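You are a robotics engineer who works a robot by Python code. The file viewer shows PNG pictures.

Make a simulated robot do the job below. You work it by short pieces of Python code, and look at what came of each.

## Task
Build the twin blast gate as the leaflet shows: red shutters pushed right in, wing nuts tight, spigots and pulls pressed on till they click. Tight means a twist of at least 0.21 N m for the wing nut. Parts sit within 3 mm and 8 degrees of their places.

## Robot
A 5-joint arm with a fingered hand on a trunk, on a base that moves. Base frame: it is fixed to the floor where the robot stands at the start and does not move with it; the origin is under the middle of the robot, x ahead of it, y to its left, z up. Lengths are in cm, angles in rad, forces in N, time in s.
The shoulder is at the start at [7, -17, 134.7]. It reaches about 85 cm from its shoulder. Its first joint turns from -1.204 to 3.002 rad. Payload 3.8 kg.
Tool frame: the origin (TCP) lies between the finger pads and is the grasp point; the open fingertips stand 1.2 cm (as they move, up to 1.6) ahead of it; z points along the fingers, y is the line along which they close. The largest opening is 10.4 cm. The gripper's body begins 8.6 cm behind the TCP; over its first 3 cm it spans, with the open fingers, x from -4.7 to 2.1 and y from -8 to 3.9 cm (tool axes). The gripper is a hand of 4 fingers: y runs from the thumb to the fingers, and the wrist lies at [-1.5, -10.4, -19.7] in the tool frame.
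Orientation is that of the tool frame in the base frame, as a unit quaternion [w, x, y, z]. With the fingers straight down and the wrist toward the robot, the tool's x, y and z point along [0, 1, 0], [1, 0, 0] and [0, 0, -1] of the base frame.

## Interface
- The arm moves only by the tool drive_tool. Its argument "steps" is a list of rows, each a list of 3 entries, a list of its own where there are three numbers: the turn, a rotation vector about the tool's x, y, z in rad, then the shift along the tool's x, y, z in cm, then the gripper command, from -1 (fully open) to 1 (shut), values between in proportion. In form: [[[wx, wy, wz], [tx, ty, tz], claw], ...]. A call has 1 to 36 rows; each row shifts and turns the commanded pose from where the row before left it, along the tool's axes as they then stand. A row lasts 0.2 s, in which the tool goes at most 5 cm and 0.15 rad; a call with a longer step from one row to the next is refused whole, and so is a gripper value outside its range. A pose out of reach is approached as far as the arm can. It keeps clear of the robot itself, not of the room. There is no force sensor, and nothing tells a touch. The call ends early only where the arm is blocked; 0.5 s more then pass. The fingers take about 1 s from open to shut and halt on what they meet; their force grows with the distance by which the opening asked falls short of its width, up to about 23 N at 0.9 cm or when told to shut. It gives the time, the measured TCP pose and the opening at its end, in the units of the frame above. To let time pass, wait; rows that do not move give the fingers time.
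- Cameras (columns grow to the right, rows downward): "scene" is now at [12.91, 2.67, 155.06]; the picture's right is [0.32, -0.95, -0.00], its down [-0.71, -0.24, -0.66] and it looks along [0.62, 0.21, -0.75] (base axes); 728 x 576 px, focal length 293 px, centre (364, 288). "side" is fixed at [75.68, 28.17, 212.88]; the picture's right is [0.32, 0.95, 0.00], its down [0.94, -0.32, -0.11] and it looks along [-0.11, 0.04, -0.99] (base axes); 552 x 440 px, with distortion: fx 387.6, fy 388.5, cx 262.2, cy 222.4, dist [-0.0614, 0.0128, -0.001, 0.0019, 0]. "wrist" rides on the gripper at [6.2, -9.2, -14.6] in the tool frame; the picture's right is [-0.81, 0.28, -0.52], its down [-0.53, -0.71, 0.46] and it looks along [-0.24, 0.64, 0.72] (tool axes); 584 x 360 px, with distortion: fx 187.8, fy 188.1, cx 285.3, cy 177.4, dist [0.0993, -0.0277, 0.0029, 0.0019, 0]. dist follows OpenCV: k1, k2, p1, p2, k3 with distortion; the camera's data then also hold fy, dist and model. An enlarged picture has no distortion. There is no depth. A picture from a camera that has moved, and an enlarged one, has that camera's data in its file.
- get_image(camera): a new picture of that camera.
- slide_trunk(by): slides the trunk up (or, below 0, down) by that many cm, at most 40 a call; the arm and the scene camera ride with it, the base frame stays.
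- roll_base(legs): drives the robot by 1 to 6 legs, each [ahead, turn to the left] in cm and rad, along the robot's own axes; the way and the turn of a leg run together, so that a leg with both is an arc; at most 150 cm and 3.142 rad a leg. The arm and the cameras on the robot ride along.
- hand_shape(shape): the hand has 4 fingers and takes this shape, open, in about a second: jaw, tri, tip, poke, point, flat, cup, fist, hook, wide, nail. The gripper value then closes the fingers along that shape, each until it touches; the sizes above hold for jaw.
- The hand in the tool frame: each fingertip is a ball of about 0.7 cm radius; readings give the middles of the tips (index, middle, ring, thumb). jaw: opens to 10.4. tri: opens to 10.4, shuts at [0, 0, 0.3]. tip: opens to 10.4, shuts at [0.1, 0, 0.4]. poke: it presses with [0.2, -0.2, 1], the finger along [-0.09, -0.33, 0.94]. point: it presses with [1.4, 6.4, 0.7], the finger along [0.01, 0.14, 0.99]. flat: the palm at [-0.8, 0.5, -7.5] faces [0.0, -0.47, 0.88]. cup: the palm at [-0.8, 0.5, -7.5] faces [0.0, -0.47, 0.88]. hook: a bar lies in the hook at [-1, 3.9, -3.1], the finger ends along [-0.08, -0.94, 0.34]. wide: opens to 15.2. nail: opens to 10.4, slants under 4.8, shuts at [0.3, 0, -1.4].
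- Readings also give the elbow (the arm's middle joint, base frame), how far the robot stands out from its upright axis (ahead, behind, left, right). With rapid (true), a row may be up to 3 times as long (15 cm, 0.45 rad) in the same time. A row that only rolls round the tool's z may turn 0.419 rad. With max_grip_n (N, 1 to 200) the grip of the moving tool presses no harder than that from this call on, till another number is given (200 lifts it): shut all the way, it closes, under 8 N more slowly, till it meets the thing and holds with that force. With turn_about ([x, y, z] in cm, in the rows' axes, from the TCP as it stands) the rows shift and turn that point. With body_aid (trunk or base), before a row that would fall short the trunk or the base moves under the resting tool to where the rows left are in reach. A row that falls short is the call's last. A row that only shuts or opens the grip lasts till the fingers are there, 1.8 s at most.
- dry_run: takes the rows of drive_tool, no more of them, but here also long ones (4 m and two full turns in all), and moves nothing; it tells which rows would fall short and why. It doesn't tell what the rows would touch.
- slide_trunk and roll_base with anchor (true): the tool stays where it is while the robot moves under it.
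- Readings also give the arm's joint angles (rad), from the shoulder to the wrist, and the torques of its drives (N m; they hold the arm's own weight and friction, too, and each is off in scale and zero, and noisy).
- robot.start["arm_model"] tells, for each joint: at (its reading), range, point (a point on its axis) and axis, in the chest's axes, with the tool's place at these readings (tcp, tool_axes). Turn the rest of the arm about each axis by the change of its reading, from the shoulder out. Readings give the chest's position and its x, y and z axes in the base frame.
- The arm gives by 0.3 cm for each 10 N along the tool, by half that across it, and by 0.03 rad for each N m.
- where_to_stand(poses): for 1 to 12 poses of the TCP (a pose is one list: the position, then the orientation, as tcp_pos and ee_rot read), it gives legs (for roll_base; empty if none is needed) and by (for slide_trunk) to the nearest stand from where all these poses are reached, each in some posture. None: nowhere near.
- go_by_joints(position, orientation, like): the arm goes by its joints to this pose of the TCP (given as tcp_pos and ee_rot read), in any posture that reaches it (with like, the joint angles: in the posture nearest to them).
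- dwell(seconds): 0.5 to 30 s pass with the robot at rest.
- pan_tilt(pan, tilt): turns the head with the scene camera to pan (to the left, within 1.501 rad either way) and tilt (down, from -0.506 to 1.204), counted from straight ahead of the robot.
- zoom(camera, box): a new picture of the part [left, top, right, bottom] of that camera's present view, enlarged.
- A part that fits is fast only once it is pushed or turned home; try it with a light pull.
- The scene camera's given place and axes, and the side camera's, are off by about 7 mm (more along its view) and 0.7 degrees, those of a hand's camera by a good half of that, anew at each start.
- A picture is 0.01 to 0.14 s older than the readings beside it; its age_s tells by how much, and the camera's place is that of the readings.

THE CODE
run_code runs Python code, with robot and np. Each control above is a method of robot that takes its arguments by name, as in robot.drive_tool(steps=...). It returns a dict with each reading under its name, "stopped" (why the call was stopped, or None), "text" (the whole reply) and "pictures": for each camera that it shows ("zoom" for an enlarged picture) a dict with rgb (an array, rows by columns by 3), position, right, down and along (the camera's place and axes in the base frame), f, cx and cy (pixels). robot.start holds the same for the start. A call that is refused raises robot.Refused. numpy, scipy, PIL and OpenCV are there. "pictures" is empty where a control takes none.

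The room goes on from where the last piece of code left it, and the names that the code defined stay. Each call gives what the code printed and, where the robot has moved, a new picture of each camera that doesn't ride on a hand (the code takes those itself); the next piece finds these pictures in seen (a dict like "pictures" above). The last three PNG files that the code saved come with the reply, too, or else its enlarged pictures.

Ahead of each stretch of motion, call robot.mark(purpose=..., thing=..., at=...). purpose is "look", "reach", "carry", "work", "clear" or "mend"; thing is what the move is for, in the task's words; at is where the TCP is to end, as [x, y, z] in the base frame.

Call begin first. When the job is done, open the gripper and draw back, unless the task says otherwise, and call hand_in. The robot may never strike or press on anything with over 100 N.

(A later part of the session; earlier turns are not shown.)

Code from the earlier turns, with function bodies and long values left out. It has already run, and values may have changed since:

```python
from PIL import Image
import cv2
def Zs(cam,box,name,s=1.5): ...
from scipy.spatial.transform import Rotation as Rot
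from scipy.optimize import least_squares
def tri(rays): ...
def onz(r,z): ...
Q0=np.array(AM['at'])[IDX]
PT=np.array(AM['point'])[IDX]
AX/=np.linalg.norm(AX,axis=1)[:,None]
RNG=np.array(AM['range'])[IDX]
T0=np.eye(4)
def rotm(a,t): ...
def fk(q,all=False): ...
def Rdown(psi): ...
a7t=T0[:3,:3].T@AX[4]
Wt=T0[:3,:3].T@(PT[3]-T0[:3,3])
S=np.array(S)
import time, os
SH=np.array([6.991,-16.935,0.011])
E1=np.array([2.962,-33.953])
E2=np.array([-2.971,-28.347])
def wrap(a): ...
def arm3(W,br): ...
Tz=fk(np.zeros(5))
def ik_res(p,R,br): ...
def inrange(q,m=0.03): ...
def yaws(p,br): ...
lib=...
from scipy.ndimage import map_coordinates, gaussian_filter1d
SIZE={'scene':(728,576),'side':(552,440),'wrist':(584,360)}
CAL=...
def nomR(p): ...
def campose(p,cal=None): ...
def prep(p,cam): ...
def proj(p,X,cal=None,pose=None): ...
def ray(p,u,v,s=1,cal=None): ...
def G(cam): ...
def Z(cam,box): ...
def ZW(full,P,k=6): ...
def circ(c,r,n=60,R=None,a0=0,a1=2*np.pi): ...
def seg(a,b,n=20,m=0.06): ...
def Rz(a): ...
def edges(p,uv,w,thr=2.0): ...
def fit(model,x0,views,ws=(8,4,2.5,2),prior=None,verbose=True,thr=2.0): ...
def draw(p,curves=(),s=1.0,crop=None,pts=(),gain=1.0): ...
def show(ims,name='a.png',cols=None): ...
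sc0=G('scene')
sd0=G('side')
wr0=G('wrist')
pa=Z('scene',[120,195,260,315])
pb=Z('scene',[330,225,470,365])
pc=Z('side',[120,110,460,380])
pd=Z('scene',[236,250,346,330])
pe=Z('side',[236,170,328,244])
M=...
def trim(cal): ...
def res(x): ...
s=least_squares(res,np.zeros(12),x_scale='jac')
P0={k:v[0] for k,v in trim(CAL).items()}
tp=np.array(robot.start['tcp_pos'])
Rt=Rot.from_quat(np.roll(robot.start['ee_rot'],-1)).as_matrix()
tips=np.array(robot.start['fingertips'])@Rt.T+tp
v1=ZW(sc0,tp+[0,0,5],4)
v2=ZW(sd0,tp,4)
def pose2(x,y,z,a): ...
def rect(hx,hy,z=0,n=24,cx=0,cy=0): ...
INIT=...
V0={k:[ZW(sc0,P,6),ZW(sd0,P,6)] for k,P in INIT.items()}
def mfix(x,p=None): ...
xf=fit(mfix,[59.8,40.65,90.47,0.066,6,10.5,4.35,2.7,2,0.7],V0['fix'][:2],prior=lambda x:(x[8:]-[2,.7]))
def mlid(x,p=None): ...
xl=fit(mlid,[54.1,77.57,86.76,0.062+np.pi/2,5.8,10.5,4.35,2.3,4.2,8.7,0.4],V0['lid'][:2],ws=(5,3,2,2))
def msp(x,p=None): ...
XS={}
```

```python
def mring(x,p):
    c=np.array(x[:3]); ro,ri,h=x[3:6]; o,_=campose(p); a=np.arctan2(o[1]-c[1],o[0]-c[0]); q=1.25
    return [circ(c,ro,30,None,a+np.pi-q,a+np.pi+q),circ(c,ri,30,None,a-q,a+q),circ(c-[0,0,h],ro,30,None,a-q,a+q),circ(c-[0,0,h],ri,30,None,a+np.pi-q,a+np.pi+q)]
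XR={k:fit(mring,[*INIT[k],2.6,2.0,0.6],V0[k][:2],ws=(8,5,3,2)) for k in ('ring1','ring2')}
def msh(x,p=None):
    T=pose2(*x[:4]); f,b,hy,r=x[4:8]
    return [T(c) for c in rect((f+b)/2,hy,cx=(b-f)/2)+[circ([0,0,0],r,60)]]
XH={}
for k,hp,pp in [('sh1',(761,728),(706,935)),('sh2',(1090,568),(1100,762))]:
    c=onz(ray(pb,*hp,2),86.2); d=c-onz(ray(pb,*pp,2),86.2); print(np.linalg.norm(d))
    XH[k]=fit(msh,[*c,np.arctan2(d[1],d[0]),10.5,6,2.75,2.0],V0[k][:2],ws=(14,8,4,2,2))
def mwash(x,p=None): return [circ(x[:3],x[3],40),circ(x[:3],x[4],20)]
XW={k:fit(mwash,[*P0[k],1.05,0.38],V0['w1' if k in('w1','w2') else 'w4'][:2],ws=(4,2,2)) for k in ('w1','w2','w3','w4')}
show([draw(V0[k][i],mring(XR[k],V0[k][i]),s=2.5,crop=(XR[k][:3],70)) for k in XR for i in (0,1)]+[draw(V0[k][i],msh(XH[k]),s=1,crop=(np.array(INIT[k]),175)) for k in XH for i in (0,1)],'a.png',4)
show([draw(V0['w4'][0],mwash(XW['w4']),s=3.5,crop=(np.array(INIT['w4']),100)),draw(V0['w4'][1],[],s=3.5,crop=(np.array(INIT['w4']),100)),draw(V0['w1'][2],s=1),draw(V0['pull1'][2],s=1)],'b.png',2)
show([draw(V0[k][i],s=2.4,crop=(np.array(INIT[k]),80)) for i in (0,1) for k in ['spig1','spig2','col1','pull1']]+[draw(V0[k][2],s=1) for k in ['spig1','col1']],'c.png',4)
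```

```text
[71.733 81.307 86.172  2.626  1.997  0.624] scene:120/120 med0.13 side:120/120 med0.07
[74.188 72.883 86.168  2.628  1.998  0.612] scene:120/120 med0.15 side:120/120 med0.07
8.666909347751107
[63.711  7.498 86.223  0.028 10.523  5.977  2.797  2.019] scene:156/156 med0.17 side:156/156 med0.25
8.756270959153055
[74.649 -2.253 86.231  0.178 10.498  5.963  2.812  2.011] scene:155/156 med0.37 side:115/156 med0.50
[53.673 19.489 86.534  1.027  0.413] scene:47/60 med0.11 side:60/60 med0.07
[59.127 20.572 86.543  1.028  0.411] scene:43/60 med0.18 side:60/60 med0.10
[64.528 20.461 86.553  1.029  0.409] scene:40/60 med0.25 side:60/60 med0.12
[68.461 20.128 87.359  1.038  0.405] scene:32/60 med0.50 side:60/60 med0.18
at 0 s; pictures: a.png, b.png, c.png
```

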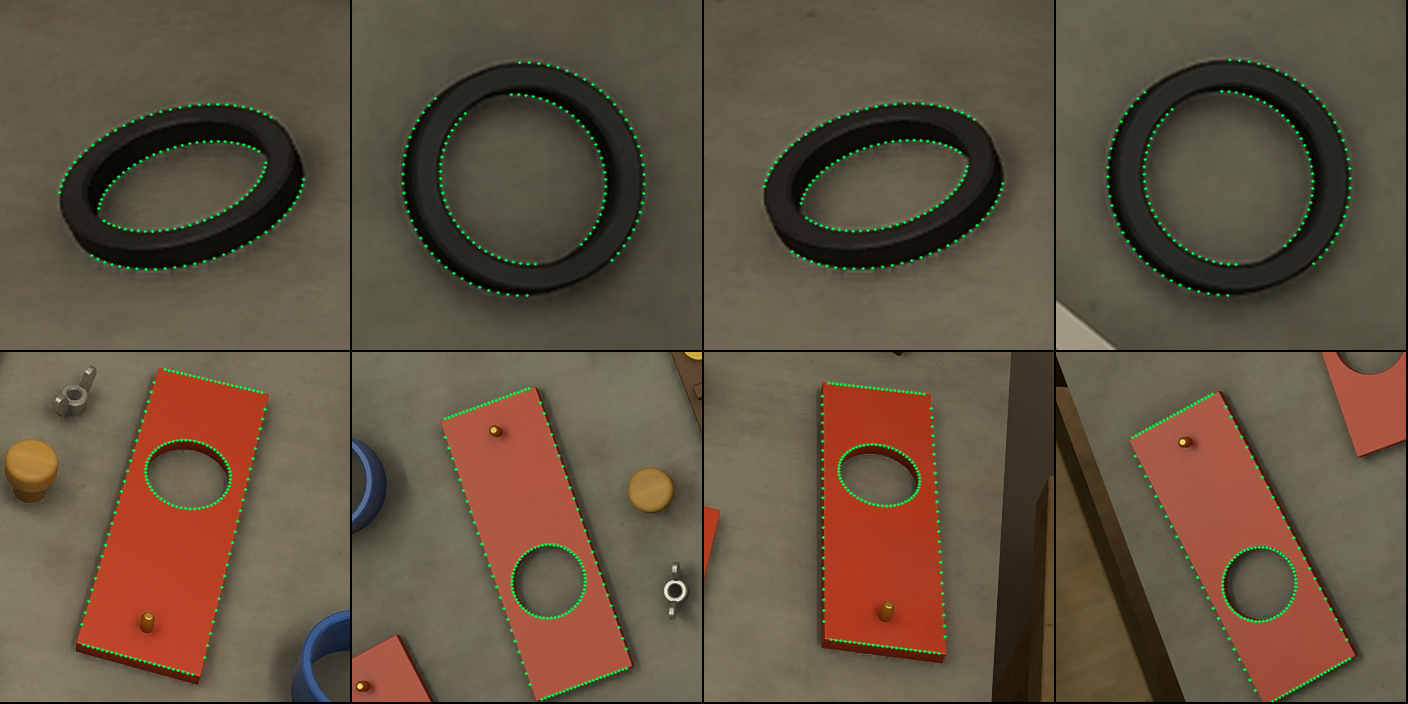

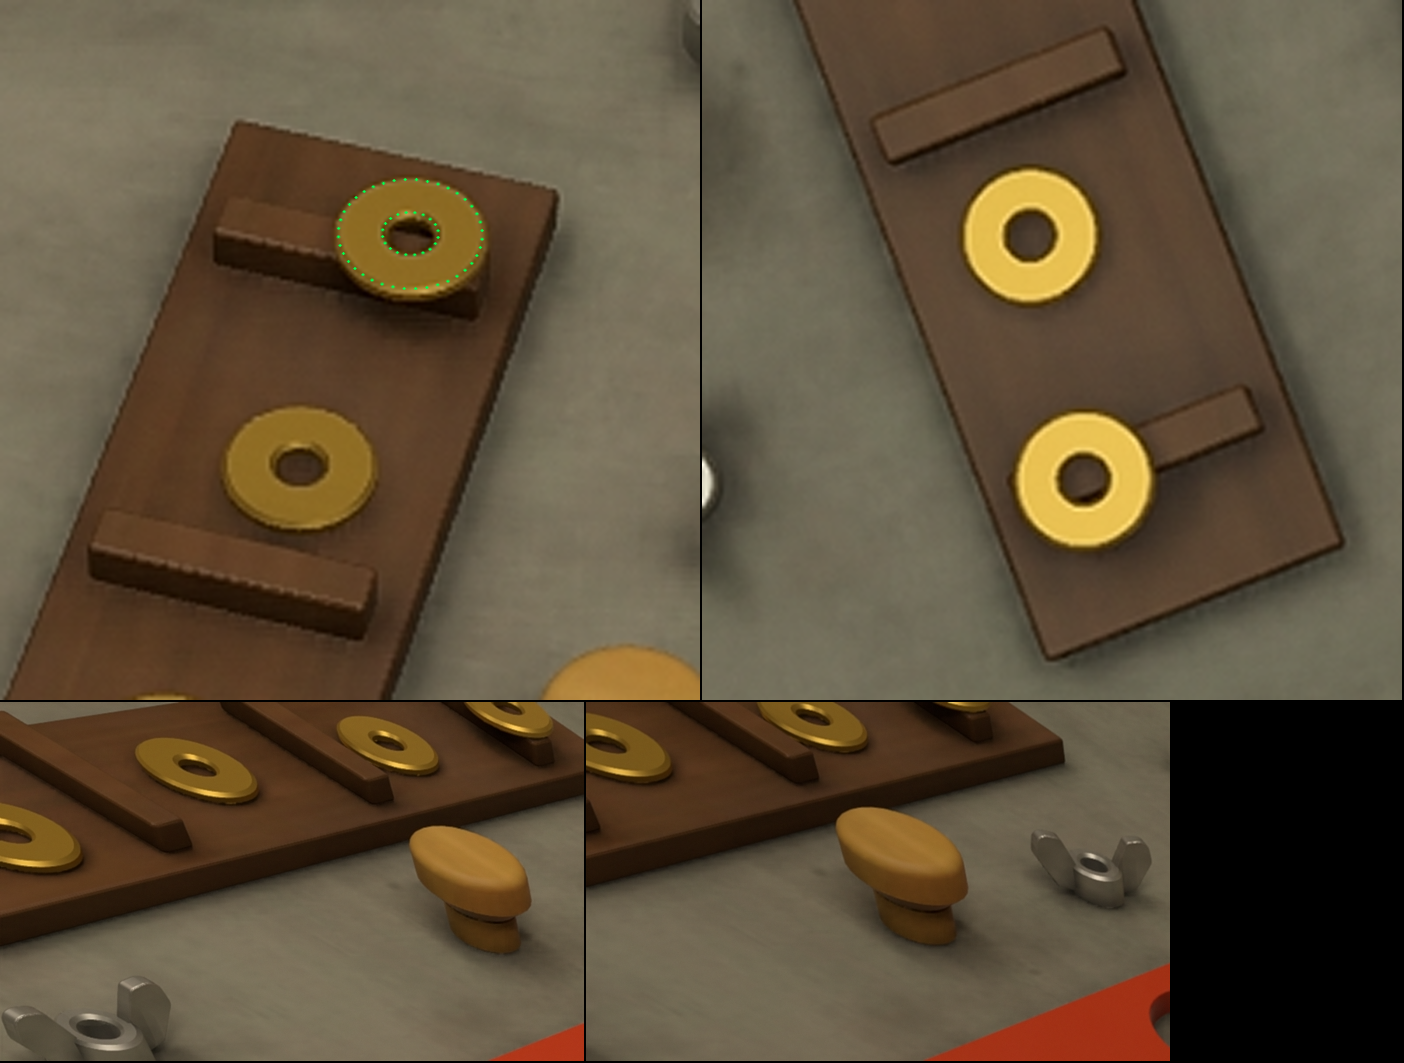

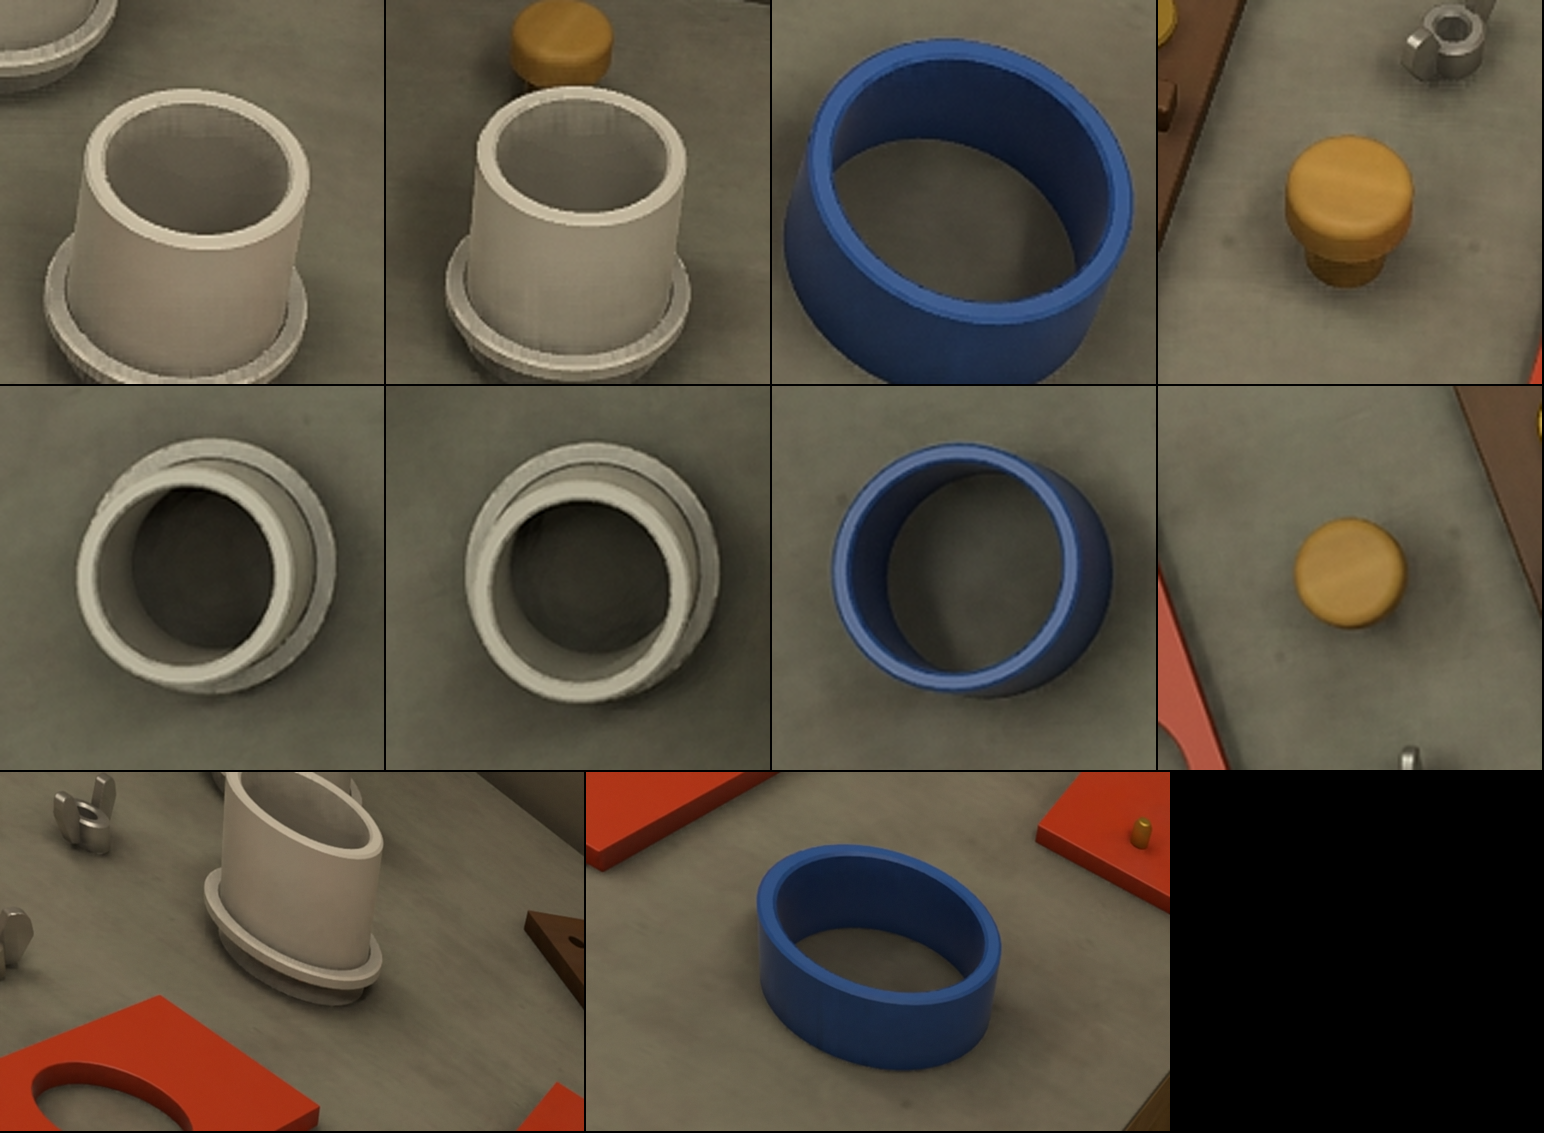

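```python
def mtube(x,p=None): return [circ(x[:3],x[3],60),circ(x[:3],x[4],60)]
XT={}
for k,a,b,ro,ri in [('spig1',(776,356),(368,724),2.35,2.0),('spig2',(669,173),(477,799),2.35,2.0),('col1',(1009,993),(137,515),2.8,2.45)]:
    c,_=tri([ray(pb,*a,2),ray(pc,*b,2.5)]); XT[k]=fit(mtube,[*c,ro,ri],V0[k][:2],ws=(4,3,2))
def mpull(x,p):
    c=np.array(x[:3]); o,_=campose(p); a=np.arctan2(o[1]-c[1],o[0]-c[0]); q=1.4
    return [circ(c,x[3],30,None,a+np.pi-q,a+np.pi+q),circ(c-[0,0,x[4]],x[3],30,None,a-q,a+q)]
XP={k:fit(mpull,[*tri([ray(pb,*a,2),ray(pc,*b,2.5)])[0],1.2,0.8],V0[k][:2],ws=(5,3,2)) for k,a,b in [('pull1',(546,707),(357,518)),('pull2',(658,103),(537,880))]}
pl=Z('scene',[236,150,386,280]); ZT=85.57
for n,a,b in [('leafTL',(69,30),(1182,608)),('leafTR',(656,113),(592,857)),('leafBL',(72,448),(982,445)),('leafBR',(595,553),(516,636))]:
    print(n,tri([ray(pl,*a),ray(pc,*b,2.5)]))
print('leaf back foot R',onz(ray(pb,535,106,2),ZT))
for n,a in [('FL',(1112,14)),('FR',(26,448)),('BR',(257,1067)),('BL',(1380,590))]: print('table',n,onz(ray(pc,*a,2.5),ZT))
print('handle',[tri([ray(pa,*a,2),ray(pc,*b,2.5)]) for a,b in [((444,722),(1109,170)),((472,693),(1116,185)),((736,793),(988,215)),((764,757),(995,229))]])
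print('switch',tri([ray(pl,325,27),ray(pc,938,740,2.5)]))
for a in [(1012,0)]: pass
col2=ZW(sd0,[88,72,88.5]); 
c=onz(ray(pc,1143,613,2.5),XT['col1'][2]); print(c)
show([draw(col2,[circ(c,2.8)],s=1.3)],'a.png')
Zs('side',[60,50,260,210],'b.png',2); Zs('side',[370,40,552,290],'c.png',2)
```

```text
[76.851 10.676 90.943  2.358  1.953] scene:120/120 med0.15 side:112/120 med0.20
[85.278 17.041 90.96   2.362  1.948] scene:120/120 med0.15 side:116/120 med0.16
[54.804 -2.344 88.368  2.848  2.469] scene:116/120 med0.30 side:74/120 med0.83
[60.793 14.5   88.09   1.143  1.111] scene:55/60 med0.19 side:58/60 med0.25
[92.922 19.34  88.05   1.156  0.999] scene:50/60 med0.13 side:45/60 med0.39
leafTL (array([ 86.544,  66.683, 111.984]), [np.float64(0.05482105104410951), np.float64(0.054821051044105985)])
leafTR (array([ 89.374,  24.749, 111.968]), [np.float64(0.0743756865440298), np.float64(0.07437568654403386)])
leafBL (array([71.449, 65.539, 86.12 ]), [np.float64(0.029232525129140922), np.float64(0.029232525129168845)])
leafBR (array([74.122, 23.635, 86.195]), [np.float64(0.1474824028558418), np.float64(0.14748240285584027)])
leaf back foot R [93.782 25.063 85.57 ]
table FL [39.726 89.462 85.57 ]
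table FR [ 46.221 -10.117  85.57 ]
table BR [99.933 -6.599 85.57 ]
table BL [93.295 92.839 85.57 ]
handle [(array([53.154, 82.959, 88.611]), [np.float64(0.041637445425439304), np.float64(0.041637445425417814)]), (array([54.525, 83.081, 88.595]), [np.float64(0.06339481678474905), np.float64(0.06339481678474417)]), (array([53.618, 71.949, 88.667]), [np.float64(0.03318888937338647), np.float64(0.0331888893733668)]), (array([55.002, 71.944, 88.945]), [np.float64(0.08559771737524331), np.float64(0.08559771737524301)])]
switch (array([ 89.245,  48.034, 113.956]), [np.float64(0.07233163599082244), np.float64(0.0723316359908321)])
[88.508 72.506 88.368]
at 0 s; pictures: a.png, b.png, c.png
```

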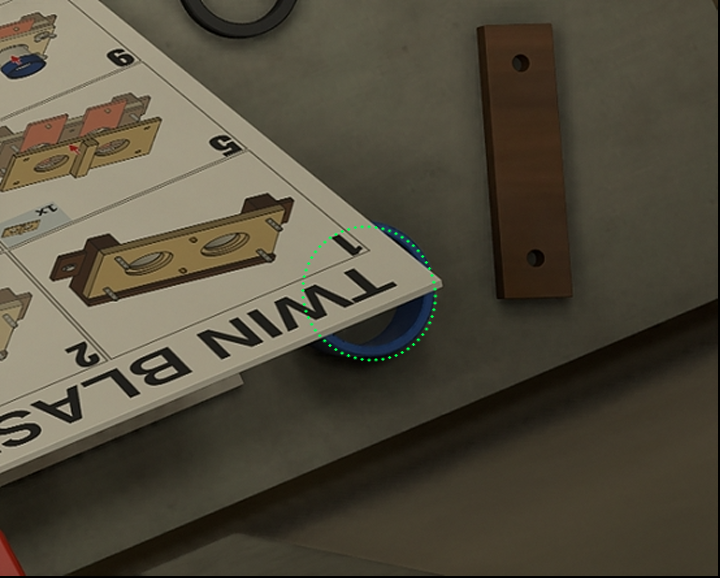

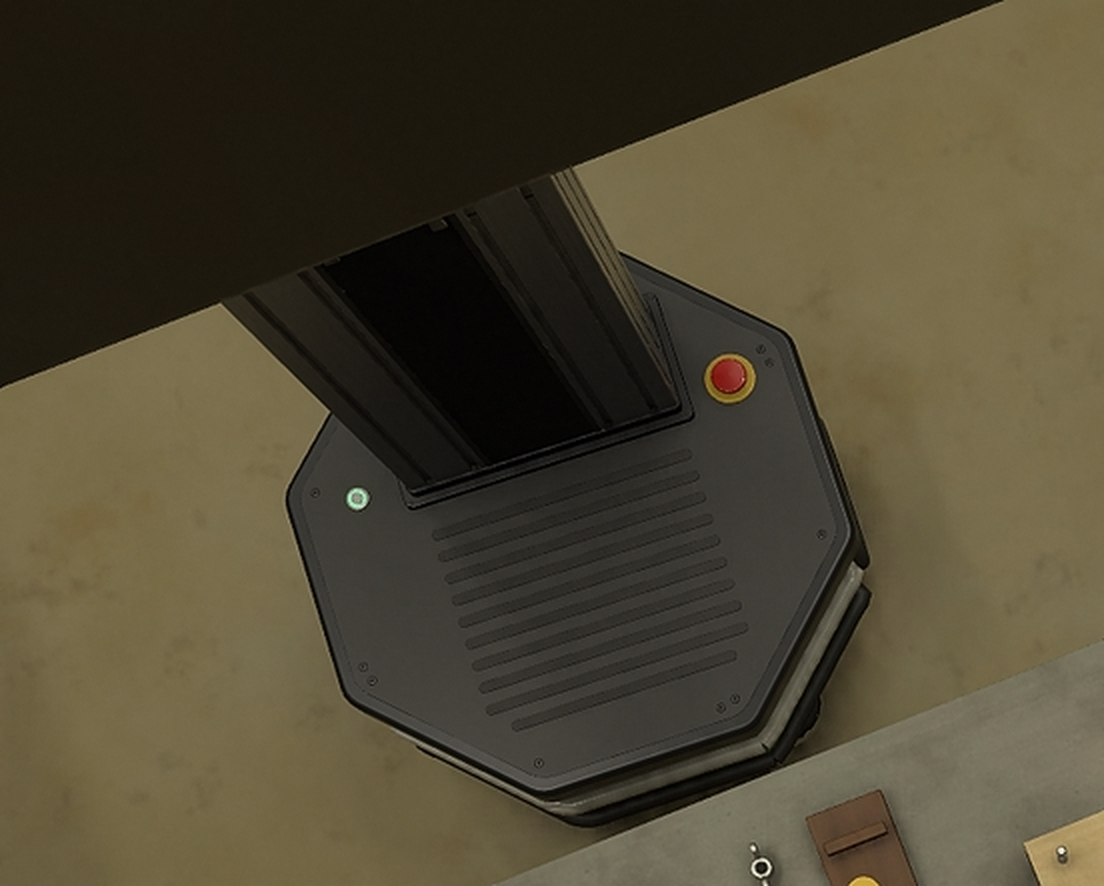

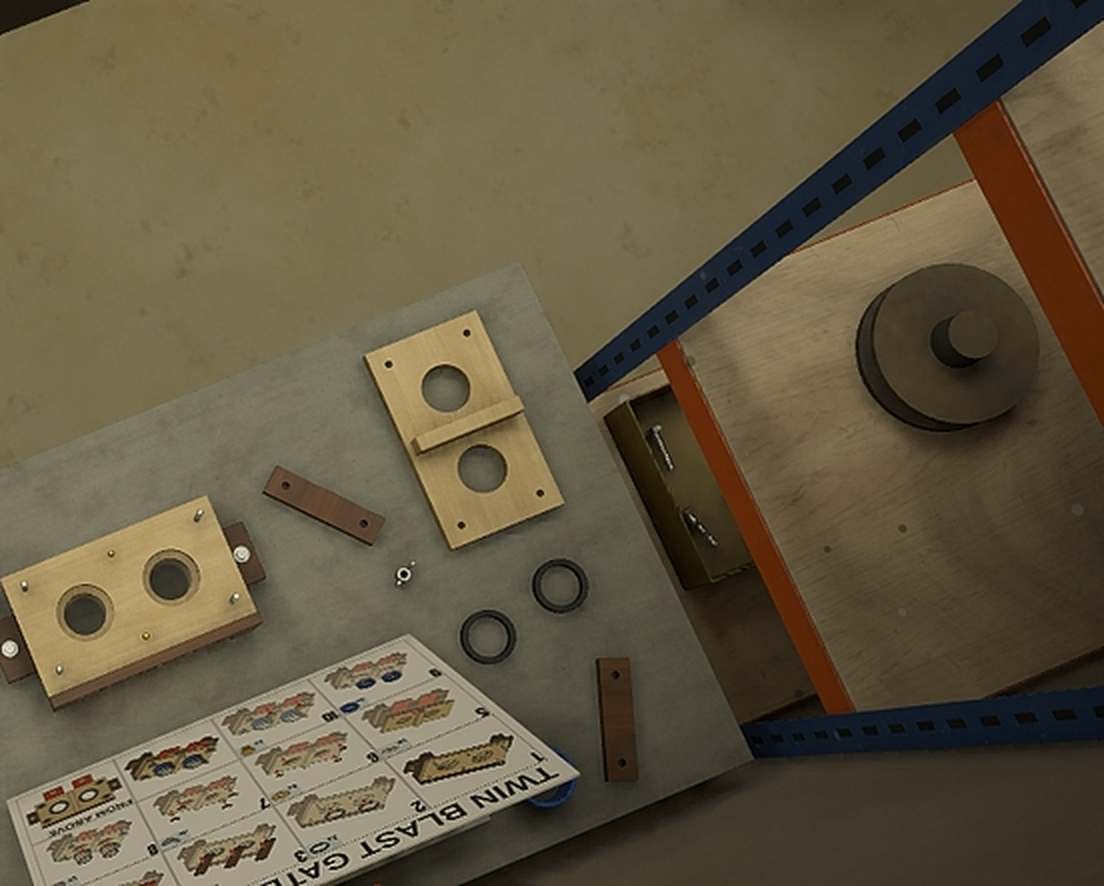

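```python
for n,a in [('FRleg',(407,437)),('FLleg',(240,391)),('shelfpost',(221,381)),('sandleg',(437,459)),('sandleg2',(551,494)),('horse',(590,520))]: print(n,onz(ray(sc0,*a),0))
print('sand corner',tri([ray(sc0,468,409),ray(wr0,390/2,425/2)]), tri([ray(sc0,543,398),ray(sd0,69,230)]))
print('box',[tri([ray(sc0,*a),ray(sd0,*b)]) for a,b in [((260,60),(440,322)),((337,67),(352,361)),((341,168),(318,322))]])
print('shelf',tri([ray(sc0,137,225),ray(sd0,480,97)]))
def jac6(q):
    T,Ts=fk(q,True); J=np.zeros((6,6))
    for i in range(5):
        a=Ts[i][:3,:3]@AX[i]; o=(Ts[i]@np.r_[PT[i],1])[:3]; J[:3,i]=np.cross(a,T[:3,3]-o); J[3:,i]=a
    J[2,5]=1; return J
FX=np.array([59.8,40.66,93.5])
for psi in (0.066-np.pi/2,0.066+np.pi/2):
    out=[]
    for s in S:
        q=s[:5]; 
        if not inrange(q,0.12): continue
        h=wrap(psi-s[8]); b=FX[:2]-Rz(h)[:2,:2]@s[5:7]; zc=FX[2]-s[7]
        if zc>143 or zc<108 or b[0]>14 or abs(h)>1.6: continue
        J=jac6(q); sv=np.linalg.svd(np.diag([1,1,1,30,30,30])@J[:,:5],compute_uv=False)
        el=Rz(h)@s[9:12]+[b[0],b[1],zc]
        if el[2]<100: continue
        out.append(np.r_[sv[-1],b,np.degrees(h),zc,q,el])
    out=np.array(out); print(psi,len(out)); o=out[np.argsort(-out[:,0])]; print(np.round(o[:60:3],2))
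Zs('scene',[190,300,480,470],'a.png',1.5)
```

```text
FRleg [55.97  -5.642  0.   ]
FLleg [49.059 83.832 -0.   ]
shelfpost [50.428 96.806  0.   ]
sandleg [ 51.335 -21.001   0.   ]
sandleg2 [ 54.072 -70.29    0.   ]
horse [ 49.727 -85.052   0.   ]
sand corner (array([ 49.178, -16.27 ,  70.348]), [np.float64(0.0289009302659347), np.float64(0.02890093026592813)]) (array([ 45.937, -25.026,  94.872]), [np.float64(0.04674086376254227), np.float64(0.046740863762549295)])
box [(array([ 97.158,  59.731, 134.469]), [np.float64(1.0942176072542347), np.float64(1.094217607254241)]), (array([ 99.027,  39.345, 134.264]), [np.float64(0.07325907780630143), np.float64(0.07325907780628885)]), (array([ 93.976,  37.679, 109.774]), [np.float64(0.004300657669585883), np.float64(0.00430065766961702)])]
shelf (array([ 54.847,  96.646, 104.694]), [np.float64(9.175824369171359), np.float64(9.17582436917136)])
-1.5047963267948965 459
[[ 18.15 -22.25  46.09  85.4  108.92   0.93   1.56   0.21  -1.69   1.47  29.2   51.12 111.02]
 [ 16.92 -18.82  75.2   62.03 108.94   0.98   1.51   0.27  -1.52   1.18  30.93  60.53 110.25]
 [ 16.01 -10.31  93.59  48.78 110.05   1.06   1.52   0.2   -1.33   0.96  34.56  67.67 111.73]
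 [ 15.79 -17.6   79.44  55.13 110.29   0.98   1.43   0.34  -1.52   1.16  31.12  60.97 110.04]
 [ 15.62 -14.19  87.21  51.9  111.4    1.01   1.47   0.22  -1.37   1.06  32.85  65.04 112.06]
 [ 15.17 -22.05  38.71  80.25 117.89   0.9    1.29   0.28  -1.7    1.67  29.51  46.39 114.26]
 [ 14.91  -5.22 101.17  38.96 110.14   1.09   1.45   0.26  -1.32   0.87  36.02  69.42 110.83]
 [ 14.65 -21.86  63.29  60.88 114.2    0.91   1.29   0.43  -1.66   1.39  29.34  53.44 110.68]
 [ 14.46  -8.58  96.81  43.22 113.39   1.05   1.43   0.17  -1.25   0.96  35.19  68.56 113.64]
 [ 14.32 -22.64  58.46  66.16 117.89   0.9    1.29   0.28  -1.56   1.47  29.23  53.37 114.26]
 [ 14.1  -20.54  68.27  54.59 113.78   0.9    1.24   0.52  -1.68   1.35  29.55  54.03 109.33]
 [ 14.02 -19.    76.09  52.86 115.     0.93   1.3    0.35  -1.5    1.26  30.28  58.94 111.97]
 [ 13.89   1.79 109.06  30.65 111.52   1.14   1.41   0.22  -1.22   0.75  38.72  72.29 112.03]
 [ 13.61 -15.97  78.83  42.19 111.07   0.91   1.19   0.71  -1.75   1.22  30.54  55.67 105.65]
 [ 13.56 -15.06  85.98  45.51 114.69   0.97   1.3    0.34  -1.42   1.14  31.66  62.69 111.99]
 [ 13.48 -13.72  84.38  38.31 110.37   0.94   1.19   0.7   -1.71   1.15  31.12  57.99 105.41]
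 [ 13.31 -18.84  71.41  47.85 114.09   0.88   1.16   0.66  -1.74   1.34  29.73  53.39 107.83]
 [ 13.25 -12.08  89.51  36.79 111.19   0.97   1.22   0.59  -1.59   1.09  31.74  61.25 107.13]
 [ 13.15  -8.53  97.07  35.86 113.     1.02   1.3    0.37  -1.38   0.99  33.81  66.45 110.75]
 [ 13.07 -18.99  28.96  82.59 125.28   0.88   1.13   0.23  -1.67   1.86  30.79  42.77 118.26]]
1.6367963267948966 740
[[ 19.56 -11.62  62.64  55.79 114.24  -1.     1.67   0.18   1.78   1.11  36.68  43.45 113.51]
 [ 19.28 -15.58  52.1   61.48 113.64  -0.96   1.71   0.23   1.67   1.25  34.84  39.01 113.96]
 [ 19.14 -17.22  42.81  72.2  116.06  -0.95   1.61   0.19   1.6    1.31  34.23  36.69 114.52]
 [ 18.82 -17.94  36.58  75.52 117.43  -0.94   1.62   0.26   1.5    1.36  33.82  33.66 116.06]
 [ 18.78 -15.4   50.38  63.17 119.41  -0.97   1.65   0.38   1.5    1.21  34.81  37.15 118.48]
 [ 18.63  -8.67  68.66  43.47 115.77  -1.     1.8    0.42   1.65   1.06  36.64  42.69 117.4 ]
 [ 18.31 -14.75  51.93  56.35 118.72  -0.96   1.76   0.53   1.43   1.22  34.79  35.61 119.96]
 [ 18.24 -15.28  50.2   57.2  118.2   -0.95   1.77   0.53   1.42   1.25  34.61  34.91 119.72]
 [ 18.14  -8.09  68.1   41.   118.24  -1.     1.83   0.57   1.52   1.05  36.5   40.91 120.41]
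 [ 18.07  -6.06  73.56  37.48 112.53  -1.     1.86   0.38   1.74   1.04  37.39  44.59 115.38]
 [ 17.93 -15.15  52.8   52.81 112.93  -0.92   1.86   0.46   1.54   1.28  34.27  36.13 116.49]
 [ 17.83 -16.81  44.22  59.34 115.21  -0.92   1.83   0.52   1.41   1.35  34.01  32.47 118.27]
 [ 17.66 -12.51  58.94  46.09 114.99  -0.94   1.88   0.57   1.49   1.2   34.89  37.19 118.81]
 [ 17.6  -15.13  44.21  70.76 125.71  -0.97   1.53   0.48   1.33   1.2   35.33  34.48 122.45]
 [ 17.54 -11.2   54.65  58.61 127.86  -1.01   1.59   0.66   1.27   1.08  36.95  35.9  125.68]
 [ 17.52  -6.05  68.69  36.75 121.01  -1.     1.87   0.74   1.39   1.02  37.05  39.2  123.82]
 [ 17.5   -9.84  57.39  52.   127.07  -1.01   1.68   0.75   1.23   1.07  37.28  35.39 126.53]
 [ 17.44 -10.31  57.07  48.96 124.79  -0.99   1.76   0.78   1.24   1.11  36.79  34.61 125.86]
 [ 17.33  -2.69  78.57  32.53 108.84  -1.     1.91   0.28   1.88   1.    38.88  47.01 112.41]
 [ 17.27  -8.19  65.68  37.8  118.08  -0.97   1.91   0.71   1.42   1.1   36.05  38.1  122.15]]
at 0 s; pictures: a.png
```

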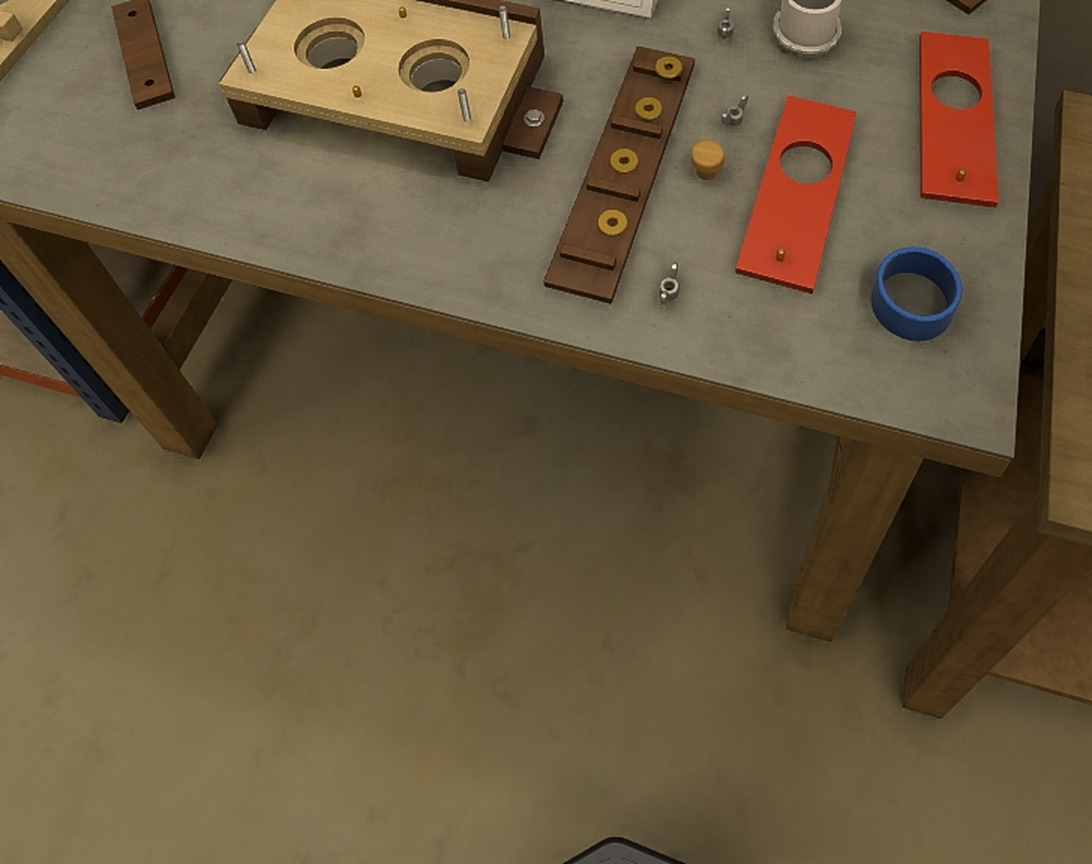

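```python
lib=r'''
L1=np.linalg.norm(E1); L2=np.linalg.norm(E2); A1=np.arctan2(E1[0],-E1[1]); A2=np.arctan2(E2[0],-E2[1])
def vik(p,R,br):
    """p (...,3) chest frame, R (...,3,3). returns q(...,5), residual, elbow"""
    W=p+R@Wt; d=W-SH; c=((d**2).sum(-1)-L1*L1-L2*L2)/(2*L1*L2)
    with np.errstate(invalid='ignore',divide='ignore'):
        j4=np.arccos(c)+A1-A2
        px=E1[0]+L2*np.sin(A2+j4); pz=E1[1]-L2*np.cos(A2+j4)
        j2=np.arcsin(d[...,1]/pz); j2=j2 if br==0 else np.pi-j2
        j1=wrap(np.arctan2(d[...,0],-d[...,2])-np.arctan2(px,-pz*np.cos(j2)))
        s1,c1,s2,c2=np.sin(j1),np.cos(j1),np.sin(j2),np.cos(j2)
        ex=np.stack([c1,0*c1,s1],-1); ey=np.stack([s2*s1,c2,-s2*c1],-1); ez=np.stack([-c2*s1,s2,c2*c1],-1)
        a=R@a7t; ax,ay,az=(a*ex).sum(-1),(a*ey).sum(-1),(a*ez).sum(-1)
        t=np.arctan2(ax,-az); j6=wrap(t-j4)
        xt=R[...,:,0]; ex2=ex*np.cos(t)[...,None]+ez*np.sin(t)[...,None]
        j7=np.arctan2((xt*ex2).sum(-1),(xt*ey).sum(-1))
    return np.stack([j1,j2,j4,j6,j7],-1),ay,SH+ex*E1[0]+ez*E1[1]
def margin(q): return np.minimum(q-RNG[:,0],RNG[:,1]-q).min(-1)
ZC=np.arange(106,145,0.5)
def sols(B,P,R,mm=0.08):
    """all trunk heights at which world pose (P,R) is reached from base B=(x,y,h)"""
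    Rb=Rz(B[2]); p=Rb.T@(np.array(P,float)-[B[0],B[1],0]); Rr=Rb.T@R; out=[]
    pp=p[None]-np.c_[0*ZC,0*ZC,ZC]
    for br in (0,1):
        q,r,el=vik(pp,Rr,br)
        for i in np.where(r[1:]*r[:-1]<=0)[0]:
            t=r[i]/(r[i]-r[i+1]+1e-12); qq=q[i]+t*(q[i+1]-q[i])
            if abs(q[i+1]-q[i]).max()<0.3 and margin(qq)>mm: out.append((ZC[i]+0.5*t,qq,br))
    return out
'''
open('lib2.py','w').write(lib); exec(lib)
print(vik(T0[:3,3],T0[:3,:3],1))
TH=0.066
def FIX(u,v,z=0): return np.array([59.8,40.662,90.498])+Rz(TH)@np.array([u,v,z])
d=np.radians
tasks={'spA':[([56.9,62.1,86.6],d(-45)),([56.9,62.1,86.6],d(135))],'spB':[([85.6,81.8,86.6],d(73))],'spC':[([88,2.5,86.6],d(-28))],
'lid':[([54.15,77.6,88],d(3.7))],'L-':[(FIX(0,8.7,1),TH-np.pi/2)],'M-':[(FIX(0,0,2),TH-np.pi/2)],'R-':[(FIX(0,-8.7,1),TH-np.pi/2)],
'L+':[(FIX(0,8.7,1),TH+np.pi/2)],'M+':[(FIX(0,0,2),TH+np.pi/2)],'R+':[(FIX(0,-8.7,1),TH+np.pi/2)]}
t0=time.time()
HS=np.radians(np.arange(-60,91,3))
for by in range(10,101,10):
    row=[]
    for bx in (0,10,20,26):
        s=''
        for k,opts in tasks.items():
            hs=[h for h in HS if any(sols((bx,by,h),P,Rdown(psi)) for P,psi in opts)]
            if hs: s+=f' {k}[{np.degrees(min(hs)):.0f},{np.degrees(max(hs)):.0f}]'
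        print(bx,by,s)
print(time.time()-t0)
```

```text
(array([-0.926,  2.489,  2.421, -0.85 ,  2.489]), np.float64(5.5528408342386815e-05), array([ 30.328, -37.546,  13.872]))
0 10  spC[48,51] L-[90,90] M-[81,81] L+[69,90] M+[60,90] R+[54,90]
10 10  spA[90,90] spC[36,48] L-[84,84] L+[69,87] M+[60,90] R+[51,87]
20 10  spA[90,90] spC[33,45] L+[72,90] M+[63,90] R+[54,87]
26 10  spC[33,48] L+[78,90] M+[72,90] R+[78,87]
0 20  spA[84,90] spC[42,42] L-[78,78] L+[60,90] M+[51,90] R+[45,84]
10 20  spA[78,90] spC[27,36] L+[60,90] M+[51,84] R+[42,75]
20 20  spA[81,90] spC[21,33] L+[63,90] M+[54,84] R+[42,75]
26 20  spA[84,90] spC[18,36] L+[78,90] M+[78,87] R+[66,78]
0 30  spA[72,90] lid[87,90] R-[54,54] L+[51,90] M+[42,81] R+[36,78]
10 30  spA[69,90] spC[15,21] L+[48,84] M+[39,72] R+[30,66]
20 30  spA[69,90] spB[84,90] spC[9,18] L+[51,84] M+[42,72] R+[27,45]
26 30  spA[72,90] spB[78,90] spC[6,18] L+[75,87] M+[63,63]
0 40  spA[60,78] lid[78,90] R-[45,45] L+[42,81] M+[33,72] R+[27,81]
10 40  spA[57,84] spB[90,90] spC[9,9] lid[90,90] L+[39,72] M+[30,60] R+[21,42]
20 40  spA[60,75] spB[72,90] spC[-3,0] L+[45,72] M+[27,42] R+[15,33]
26 40  spA[63,78] spB[69,90] spC[-9,75] R+[18,27]
0 50  spA[48,69] lid[69,81] R-[36,36] L+[33,75] M+[27,72] R+[21,81]
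10 50  spA[45,78] spB[72,90] lid[81,90] R-[36,36] L+[27,57] M+[21,39] R+[12,30]
20 50  spA[48,90] spB[63,81] L+[24,42] M+[15,30] R+[6,18]
26 50  spA[57,60] spB[60,90] spC[60,84] M+[15,24] R+[0,12]
0 60  spA[39,60] lid[57,78] M-[36,36] R-[27,30] L+[24,78] M+[21,81] R+[18,36]
10 60  spA[36,69] spB[63,90] lid[69,90] R-[24,24] L+[18,39] M+[12,27] R+[6,21]
20 60  spA[33,90] spB[54,90] R-[24,24] L+[12,27] M+[3,15] R+[-3,9]
26 60  spA[39,42] spB[51,90] R-[24,27] L+[15,21] M+[0,9] R+[-9,0]
0 70  spA[30,51] lid[42,81] L-[33,33] M-[27,27] R-[18,24] L+[21,81] M+[18,33] R+[21,30]
10 70  spA[24,63] spB[54,90] lid[66,72] L-[33,33] M-[24,24] R-[12,15] L+[9,27] M+[6,18] R+[3,12]
20 70  spA[21,24] spB[45,90] M-[21,21] R-[9,12] L+[3,15] M+[-3,6] R+[-9,0]
26 70  spA[21,21] spB[42,84] L-[39,39] M-[21,24] R-[6,12] L+[-3,6] M+[-9,0] R+[-15,-6]
0 80  spA[21,42] lid[24,60] L-[24,27] M-[18,21] R-[12,21] L+[18,30] M+[21,30]
10 80  spA[27,54] spB[48,87] lid[42,45] L-[21,21] M-[12,15] R-[3,9] L+[6,18] M+[3,12] R+[9,12]
20 80  spB[36,90] L-[21,21] M-[6,9] R-[-3,3] L+[-6,6] M+[-9,0] R+[-9,-6]
26 80  spB[33,78] L-[18,24] M-[3,9] R-[-9,0] L+[-12,-3] M+[-15,-9] R+[-15,-12]
0 90  spA[12,27] lid[42,48] L-[15,21] M-[12,18] R-[12,18] L+[24,27]
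10 90  spA[9,39] spB[45,75] lid[6,36] L-[9,15] M-[3,6] R-[0,6] L+[3,12] M+[9,9]
20 90  spA[12,30] spB[30,84] lid[-12,-3] L-[3,9] M-[-6,0] R-[-12,-6] L+[-9,-3] M+[-9,-6]
26 90  spB[24,75] lid[-6,0] L-[0,9] M-[-12,-3] R-[-18,-9] L+[-15,-9] M+[-18,-15]
0 100  spA[0,15] lid[-27,42] L-[12,18] M-[12,18]
10 100  spA[-6,12] spB[45,54] lid[-24,27] L-[0,6] M-[-3,3] R-[0,3]
20 100  spA[-15,21] spB[27,90] lid[15,15] L-[-9,0] M-[-12,-6] R-[-15,-6] L+[-9,-6]
26 100  spA[-21,6] spB[18,78] lid[9,9] L-[-12,-3] M-[-21,-12] R-[-21,-15] L+[-18,-15]
17.90829086303711
at 0 s; pictures: none, as the robot has not moved
```

```python
def sens(q):
    Ji=np.linalg.pinv(jac6(q)); 
    return np.linalg.norm(Ji[:5,:2],2), np.linalg.norm(Ji[5,:2]), abs(Ji[5,5])*np.pi/180
for psi in (TH-np.pi/2,TH+np.pi/2):
    out=[]
    for s in S:
        q=s[:5]
        if margin(q)<0.15: continue
        h=wrap(psi-s[8]); b=FX[:2]-Rz(h)[:2,:2]@s[5:7]; zc=FX[2]-s[7]
        if zc>144 or zc<112 or b[0]>16 or abs(h)>1.6 or b[1]<0: continue
        out.append(np.r_[sens(q),b,np.degrees(h),zc,q])
    out=np.array(out); sc=out[:,0]/0.1+out[:,1]/2+out[:,2]/0.5; o=out[np.argsort(sc)]
    print(psi,len(out)); print(np.round(o[:100:6],2))
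print(robot.where_to_stand(poses=[[59.8,40.7,93.5,*np.roll(Rot.from_matrix(Rdown(TH-np.pi/2)).as_quat(),1)]])['text'])
print(robot.where_to_stand(poses=[[59.8,40.7,93.5,*np.roll(Rot.from_matrix(Rdown(TH+np.pi/2)).as_quat(),1)]])['text'])
for dz in (0.2,0.5,1,2): print(dz,robot.dry_run(steps=[[[0,0,0],[0,0,dz],-1]])['text'][:150])
for dz in (0.01,0.02,0.04,0.08): print(dz,robot.dry_run(steps=[[[0,0,dz],[0,0,0],-1]])['text'][:150])
```

```text
-1.5047963267948965 395
[[  0.09   1.74   0.01  14.35  72.46  18.87 142.09  -0.16   0.62   1.82  -1.85   1.87]
 [  0.07   1.8    0.29  -0.85  93.73  21.22 143.65   0.59   0.8    0.34  -0.98   1.4 ]
 [  0.07   1.94   0.31 -13.94  58.32  49.66 143.81   0.57   0.77   0.41  -1.34   1.83]
 [  0.08   2.23   0.23 -12.35  52.7   49.   142.84   0.49   0.7    0.71  -1.56   1.91]
 [  0.09   1.92   0.3   -4.11  12.85  82.85 142.65   0.79   0.69   0.21  -1.6    2.31]
 [  0.1    2.47   0.16  -6.04  31.83  61.09 143.95   0.45   0.58   0.89  -1.82   2.19]
 [  0.08   1.71   0.48  11.19 103.35   1.96 142.84   0.49   0.7    0.71  -1.08   1.24]
 [  0.08   1.8    0.49   8.85  97.71   4.34 141.68   0.39   0.68   0.96  -1.27   1.34]
 [  0.08   1.78   0.53  13.53 100.04  -1.49 141.43   0.35   0.66   1.06  -1.29   1.28]
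 [  0.08   2.28   0.49   1.46  97.98  13.31 139.37   0.6    0.78   0.57  -1.13   1.29]
 [  0.11   2.31   0.36  -5.68  11.56  84.92 138.97   0.83   0.75   0.23  -1.66   2.27]
 [  0.11   2.51   0.33  -7.42  15.47  80.39 139.41   0.78   0.73   0.32  -1.68   2.23]
 [  0.12   2.87   0.24  -8.18  19.36  74.9  139.79   0.71   0.69   0.49  -1.75   2.21]
 [  0.11   2.47   0.44 -14.73  28.22  75.92 137.15   0.79   0.87   0.21  -1.54   2.03]
 [  0.09   2.42   0.56   9.56  90.7    3.79 136.4    0.28   0.67   1.39  -1.62   1.4 ]
 [  0.11   2.68   0.47 -17.98  42.22  65.92 136.52   0.75   0.9    0.27  -1.47   1.88]
 [  0.09   2.81   0.55  -7.03  87.69  24.65 136.98   0.62   0.82   0.57  -1.27   1.42]]
1.6367963267948966 511
[[  0.05   0.68   0.05   9.18  23.74  71.18 139.99  -0.97   1.52   1.78   0.02   1.2 ]
 [  0.05   0.78   0.01  11.6   18.86  71.78 136.88  -0.94   1.65   1.91  -0.11   1.33]
 [  0.05   0.72   0.06   7.48  38.8   50.37 136.72  -0.99   1.73   1.78   0.22   1.1 ]
 [  0.05   0.68   0.08   7.02  15.53  84.   142.1   -0.95   1.41   1.58   0.09   1.27]
 [  0.06   0.83   0.    13.13  15.23  73.4  134.98  -0.92   1.72   1.96  -0.18   1.44]
 [  0.05   0.66   0.1    6.44  16.48  86.14 143.86  -0.95   1.33   1.51   0.14   1.22]
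 [  0.05   0.64   0.11   2.03  32.03  67.74 140.92  -1.     1.49   1.49   0.35   1.12]
 [  0.05   0.89   0.06   8.27  38.96  44.42 133.    -0.94   1.89   1.88   0.2    1.18]
 [  0.05   0.75   0.1    0.32  32.18  62.85 137.49  -0.98   1.64   1.5    0.38   1.19]
 [  0.05   0.91   0.09   5.69  50.49  35.28 132.71  -0.98   1.92   1.67   0.48   1.07]
 [  0.06   1.     0.01  12.56  26.09  55.57 130.97  -0.89   1.92   2.08  -0.1    1.39]
 [  0.06   0.93   0.05  14.91   5.4   75.45 127.83  -0.85   2.06   1.98  -0.19   1.81]
 [  0.05   0.91   0.1    5.32   3.13  81.82 130.92  -0.9    1.87   1.57   0.13   1.7 ]
 [  0.05   1.08   0.07  10.91  65.11  17.45 130.37  -1.     2.06   1.61   0.69   0.92]
 [  0.05   1.11   0.08   9.36  52.59  26.82 129.76  -0.93   2.05   1.81   0.44   1.08]
 [  0.05   1.03   0.1    5.31  59.67  27.55 130.95  -0.99   1.97   1.52   0.69   0.99]
 [  0.06   1.15   0.05  15.54  49.26  26.   130.03  -0.92   2.06   2.06   0.19   1.08]]
legs: None
by: None
legs: [[0.0, 0.785], [10.61, 0.0], [0.0, 0.262]]
by: -30.0
0.2 every row is in reach
fingertips at the last pose, as now bent (base frame): [[46.9, -23.7, 102.3], [47.0, -25.4, 102.2], [47.0, -27.1, 102.6], [35.2,
0.5 every row is in reach
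fingertips at the last pose, as now bent (base frame): [[46.9, -23.7, 102.0], [47.0, -25.4, 101.9], [47.0, -27.1, 102.3], [35.2,
1 would fall short: row 1 (row 1: the arm can't take that pose from this posture; short by 0.7 cm and 0.0 rad; no clear posture reaches the last pose fr
2 would fall short: row 1 (row 1: the arm can't take that pose from this posture; short by 1.7 cm and 0.0 rad; no clear posture reaches the last pose fr
0.01 every row is in reach
fingertips at the last pose, as now bent (base frame): [[46.9, -23.8, 102.5], [47.0, -25.5, 102.4], [47.0, -27.2, 102.8], [35.2,
0.02 every row is in reach
fingertips at the last pose, as now bent (base frame): [[46.9, -23.9, 102.5], [47.0, -25.6, 102.4], [46.9, -27.3, 102.8], [35.2,
0.04 every row is in reach
fingertips at the last pose, as now bent (base frame): [[46.9, -24.0, 102.5], [46.9, -25.7, 102.4], [46.9, -27.4, 102.8], [35.2,
0.08 every row is in reach
fingertips at the last pose, as now bent (base frame): [[46.9, -24.2, 102.5], [46.9, -25.9, 102.4], [46.8, -27.6, 102.8], [35.2,
at 0 s; pictures: scene, side
```

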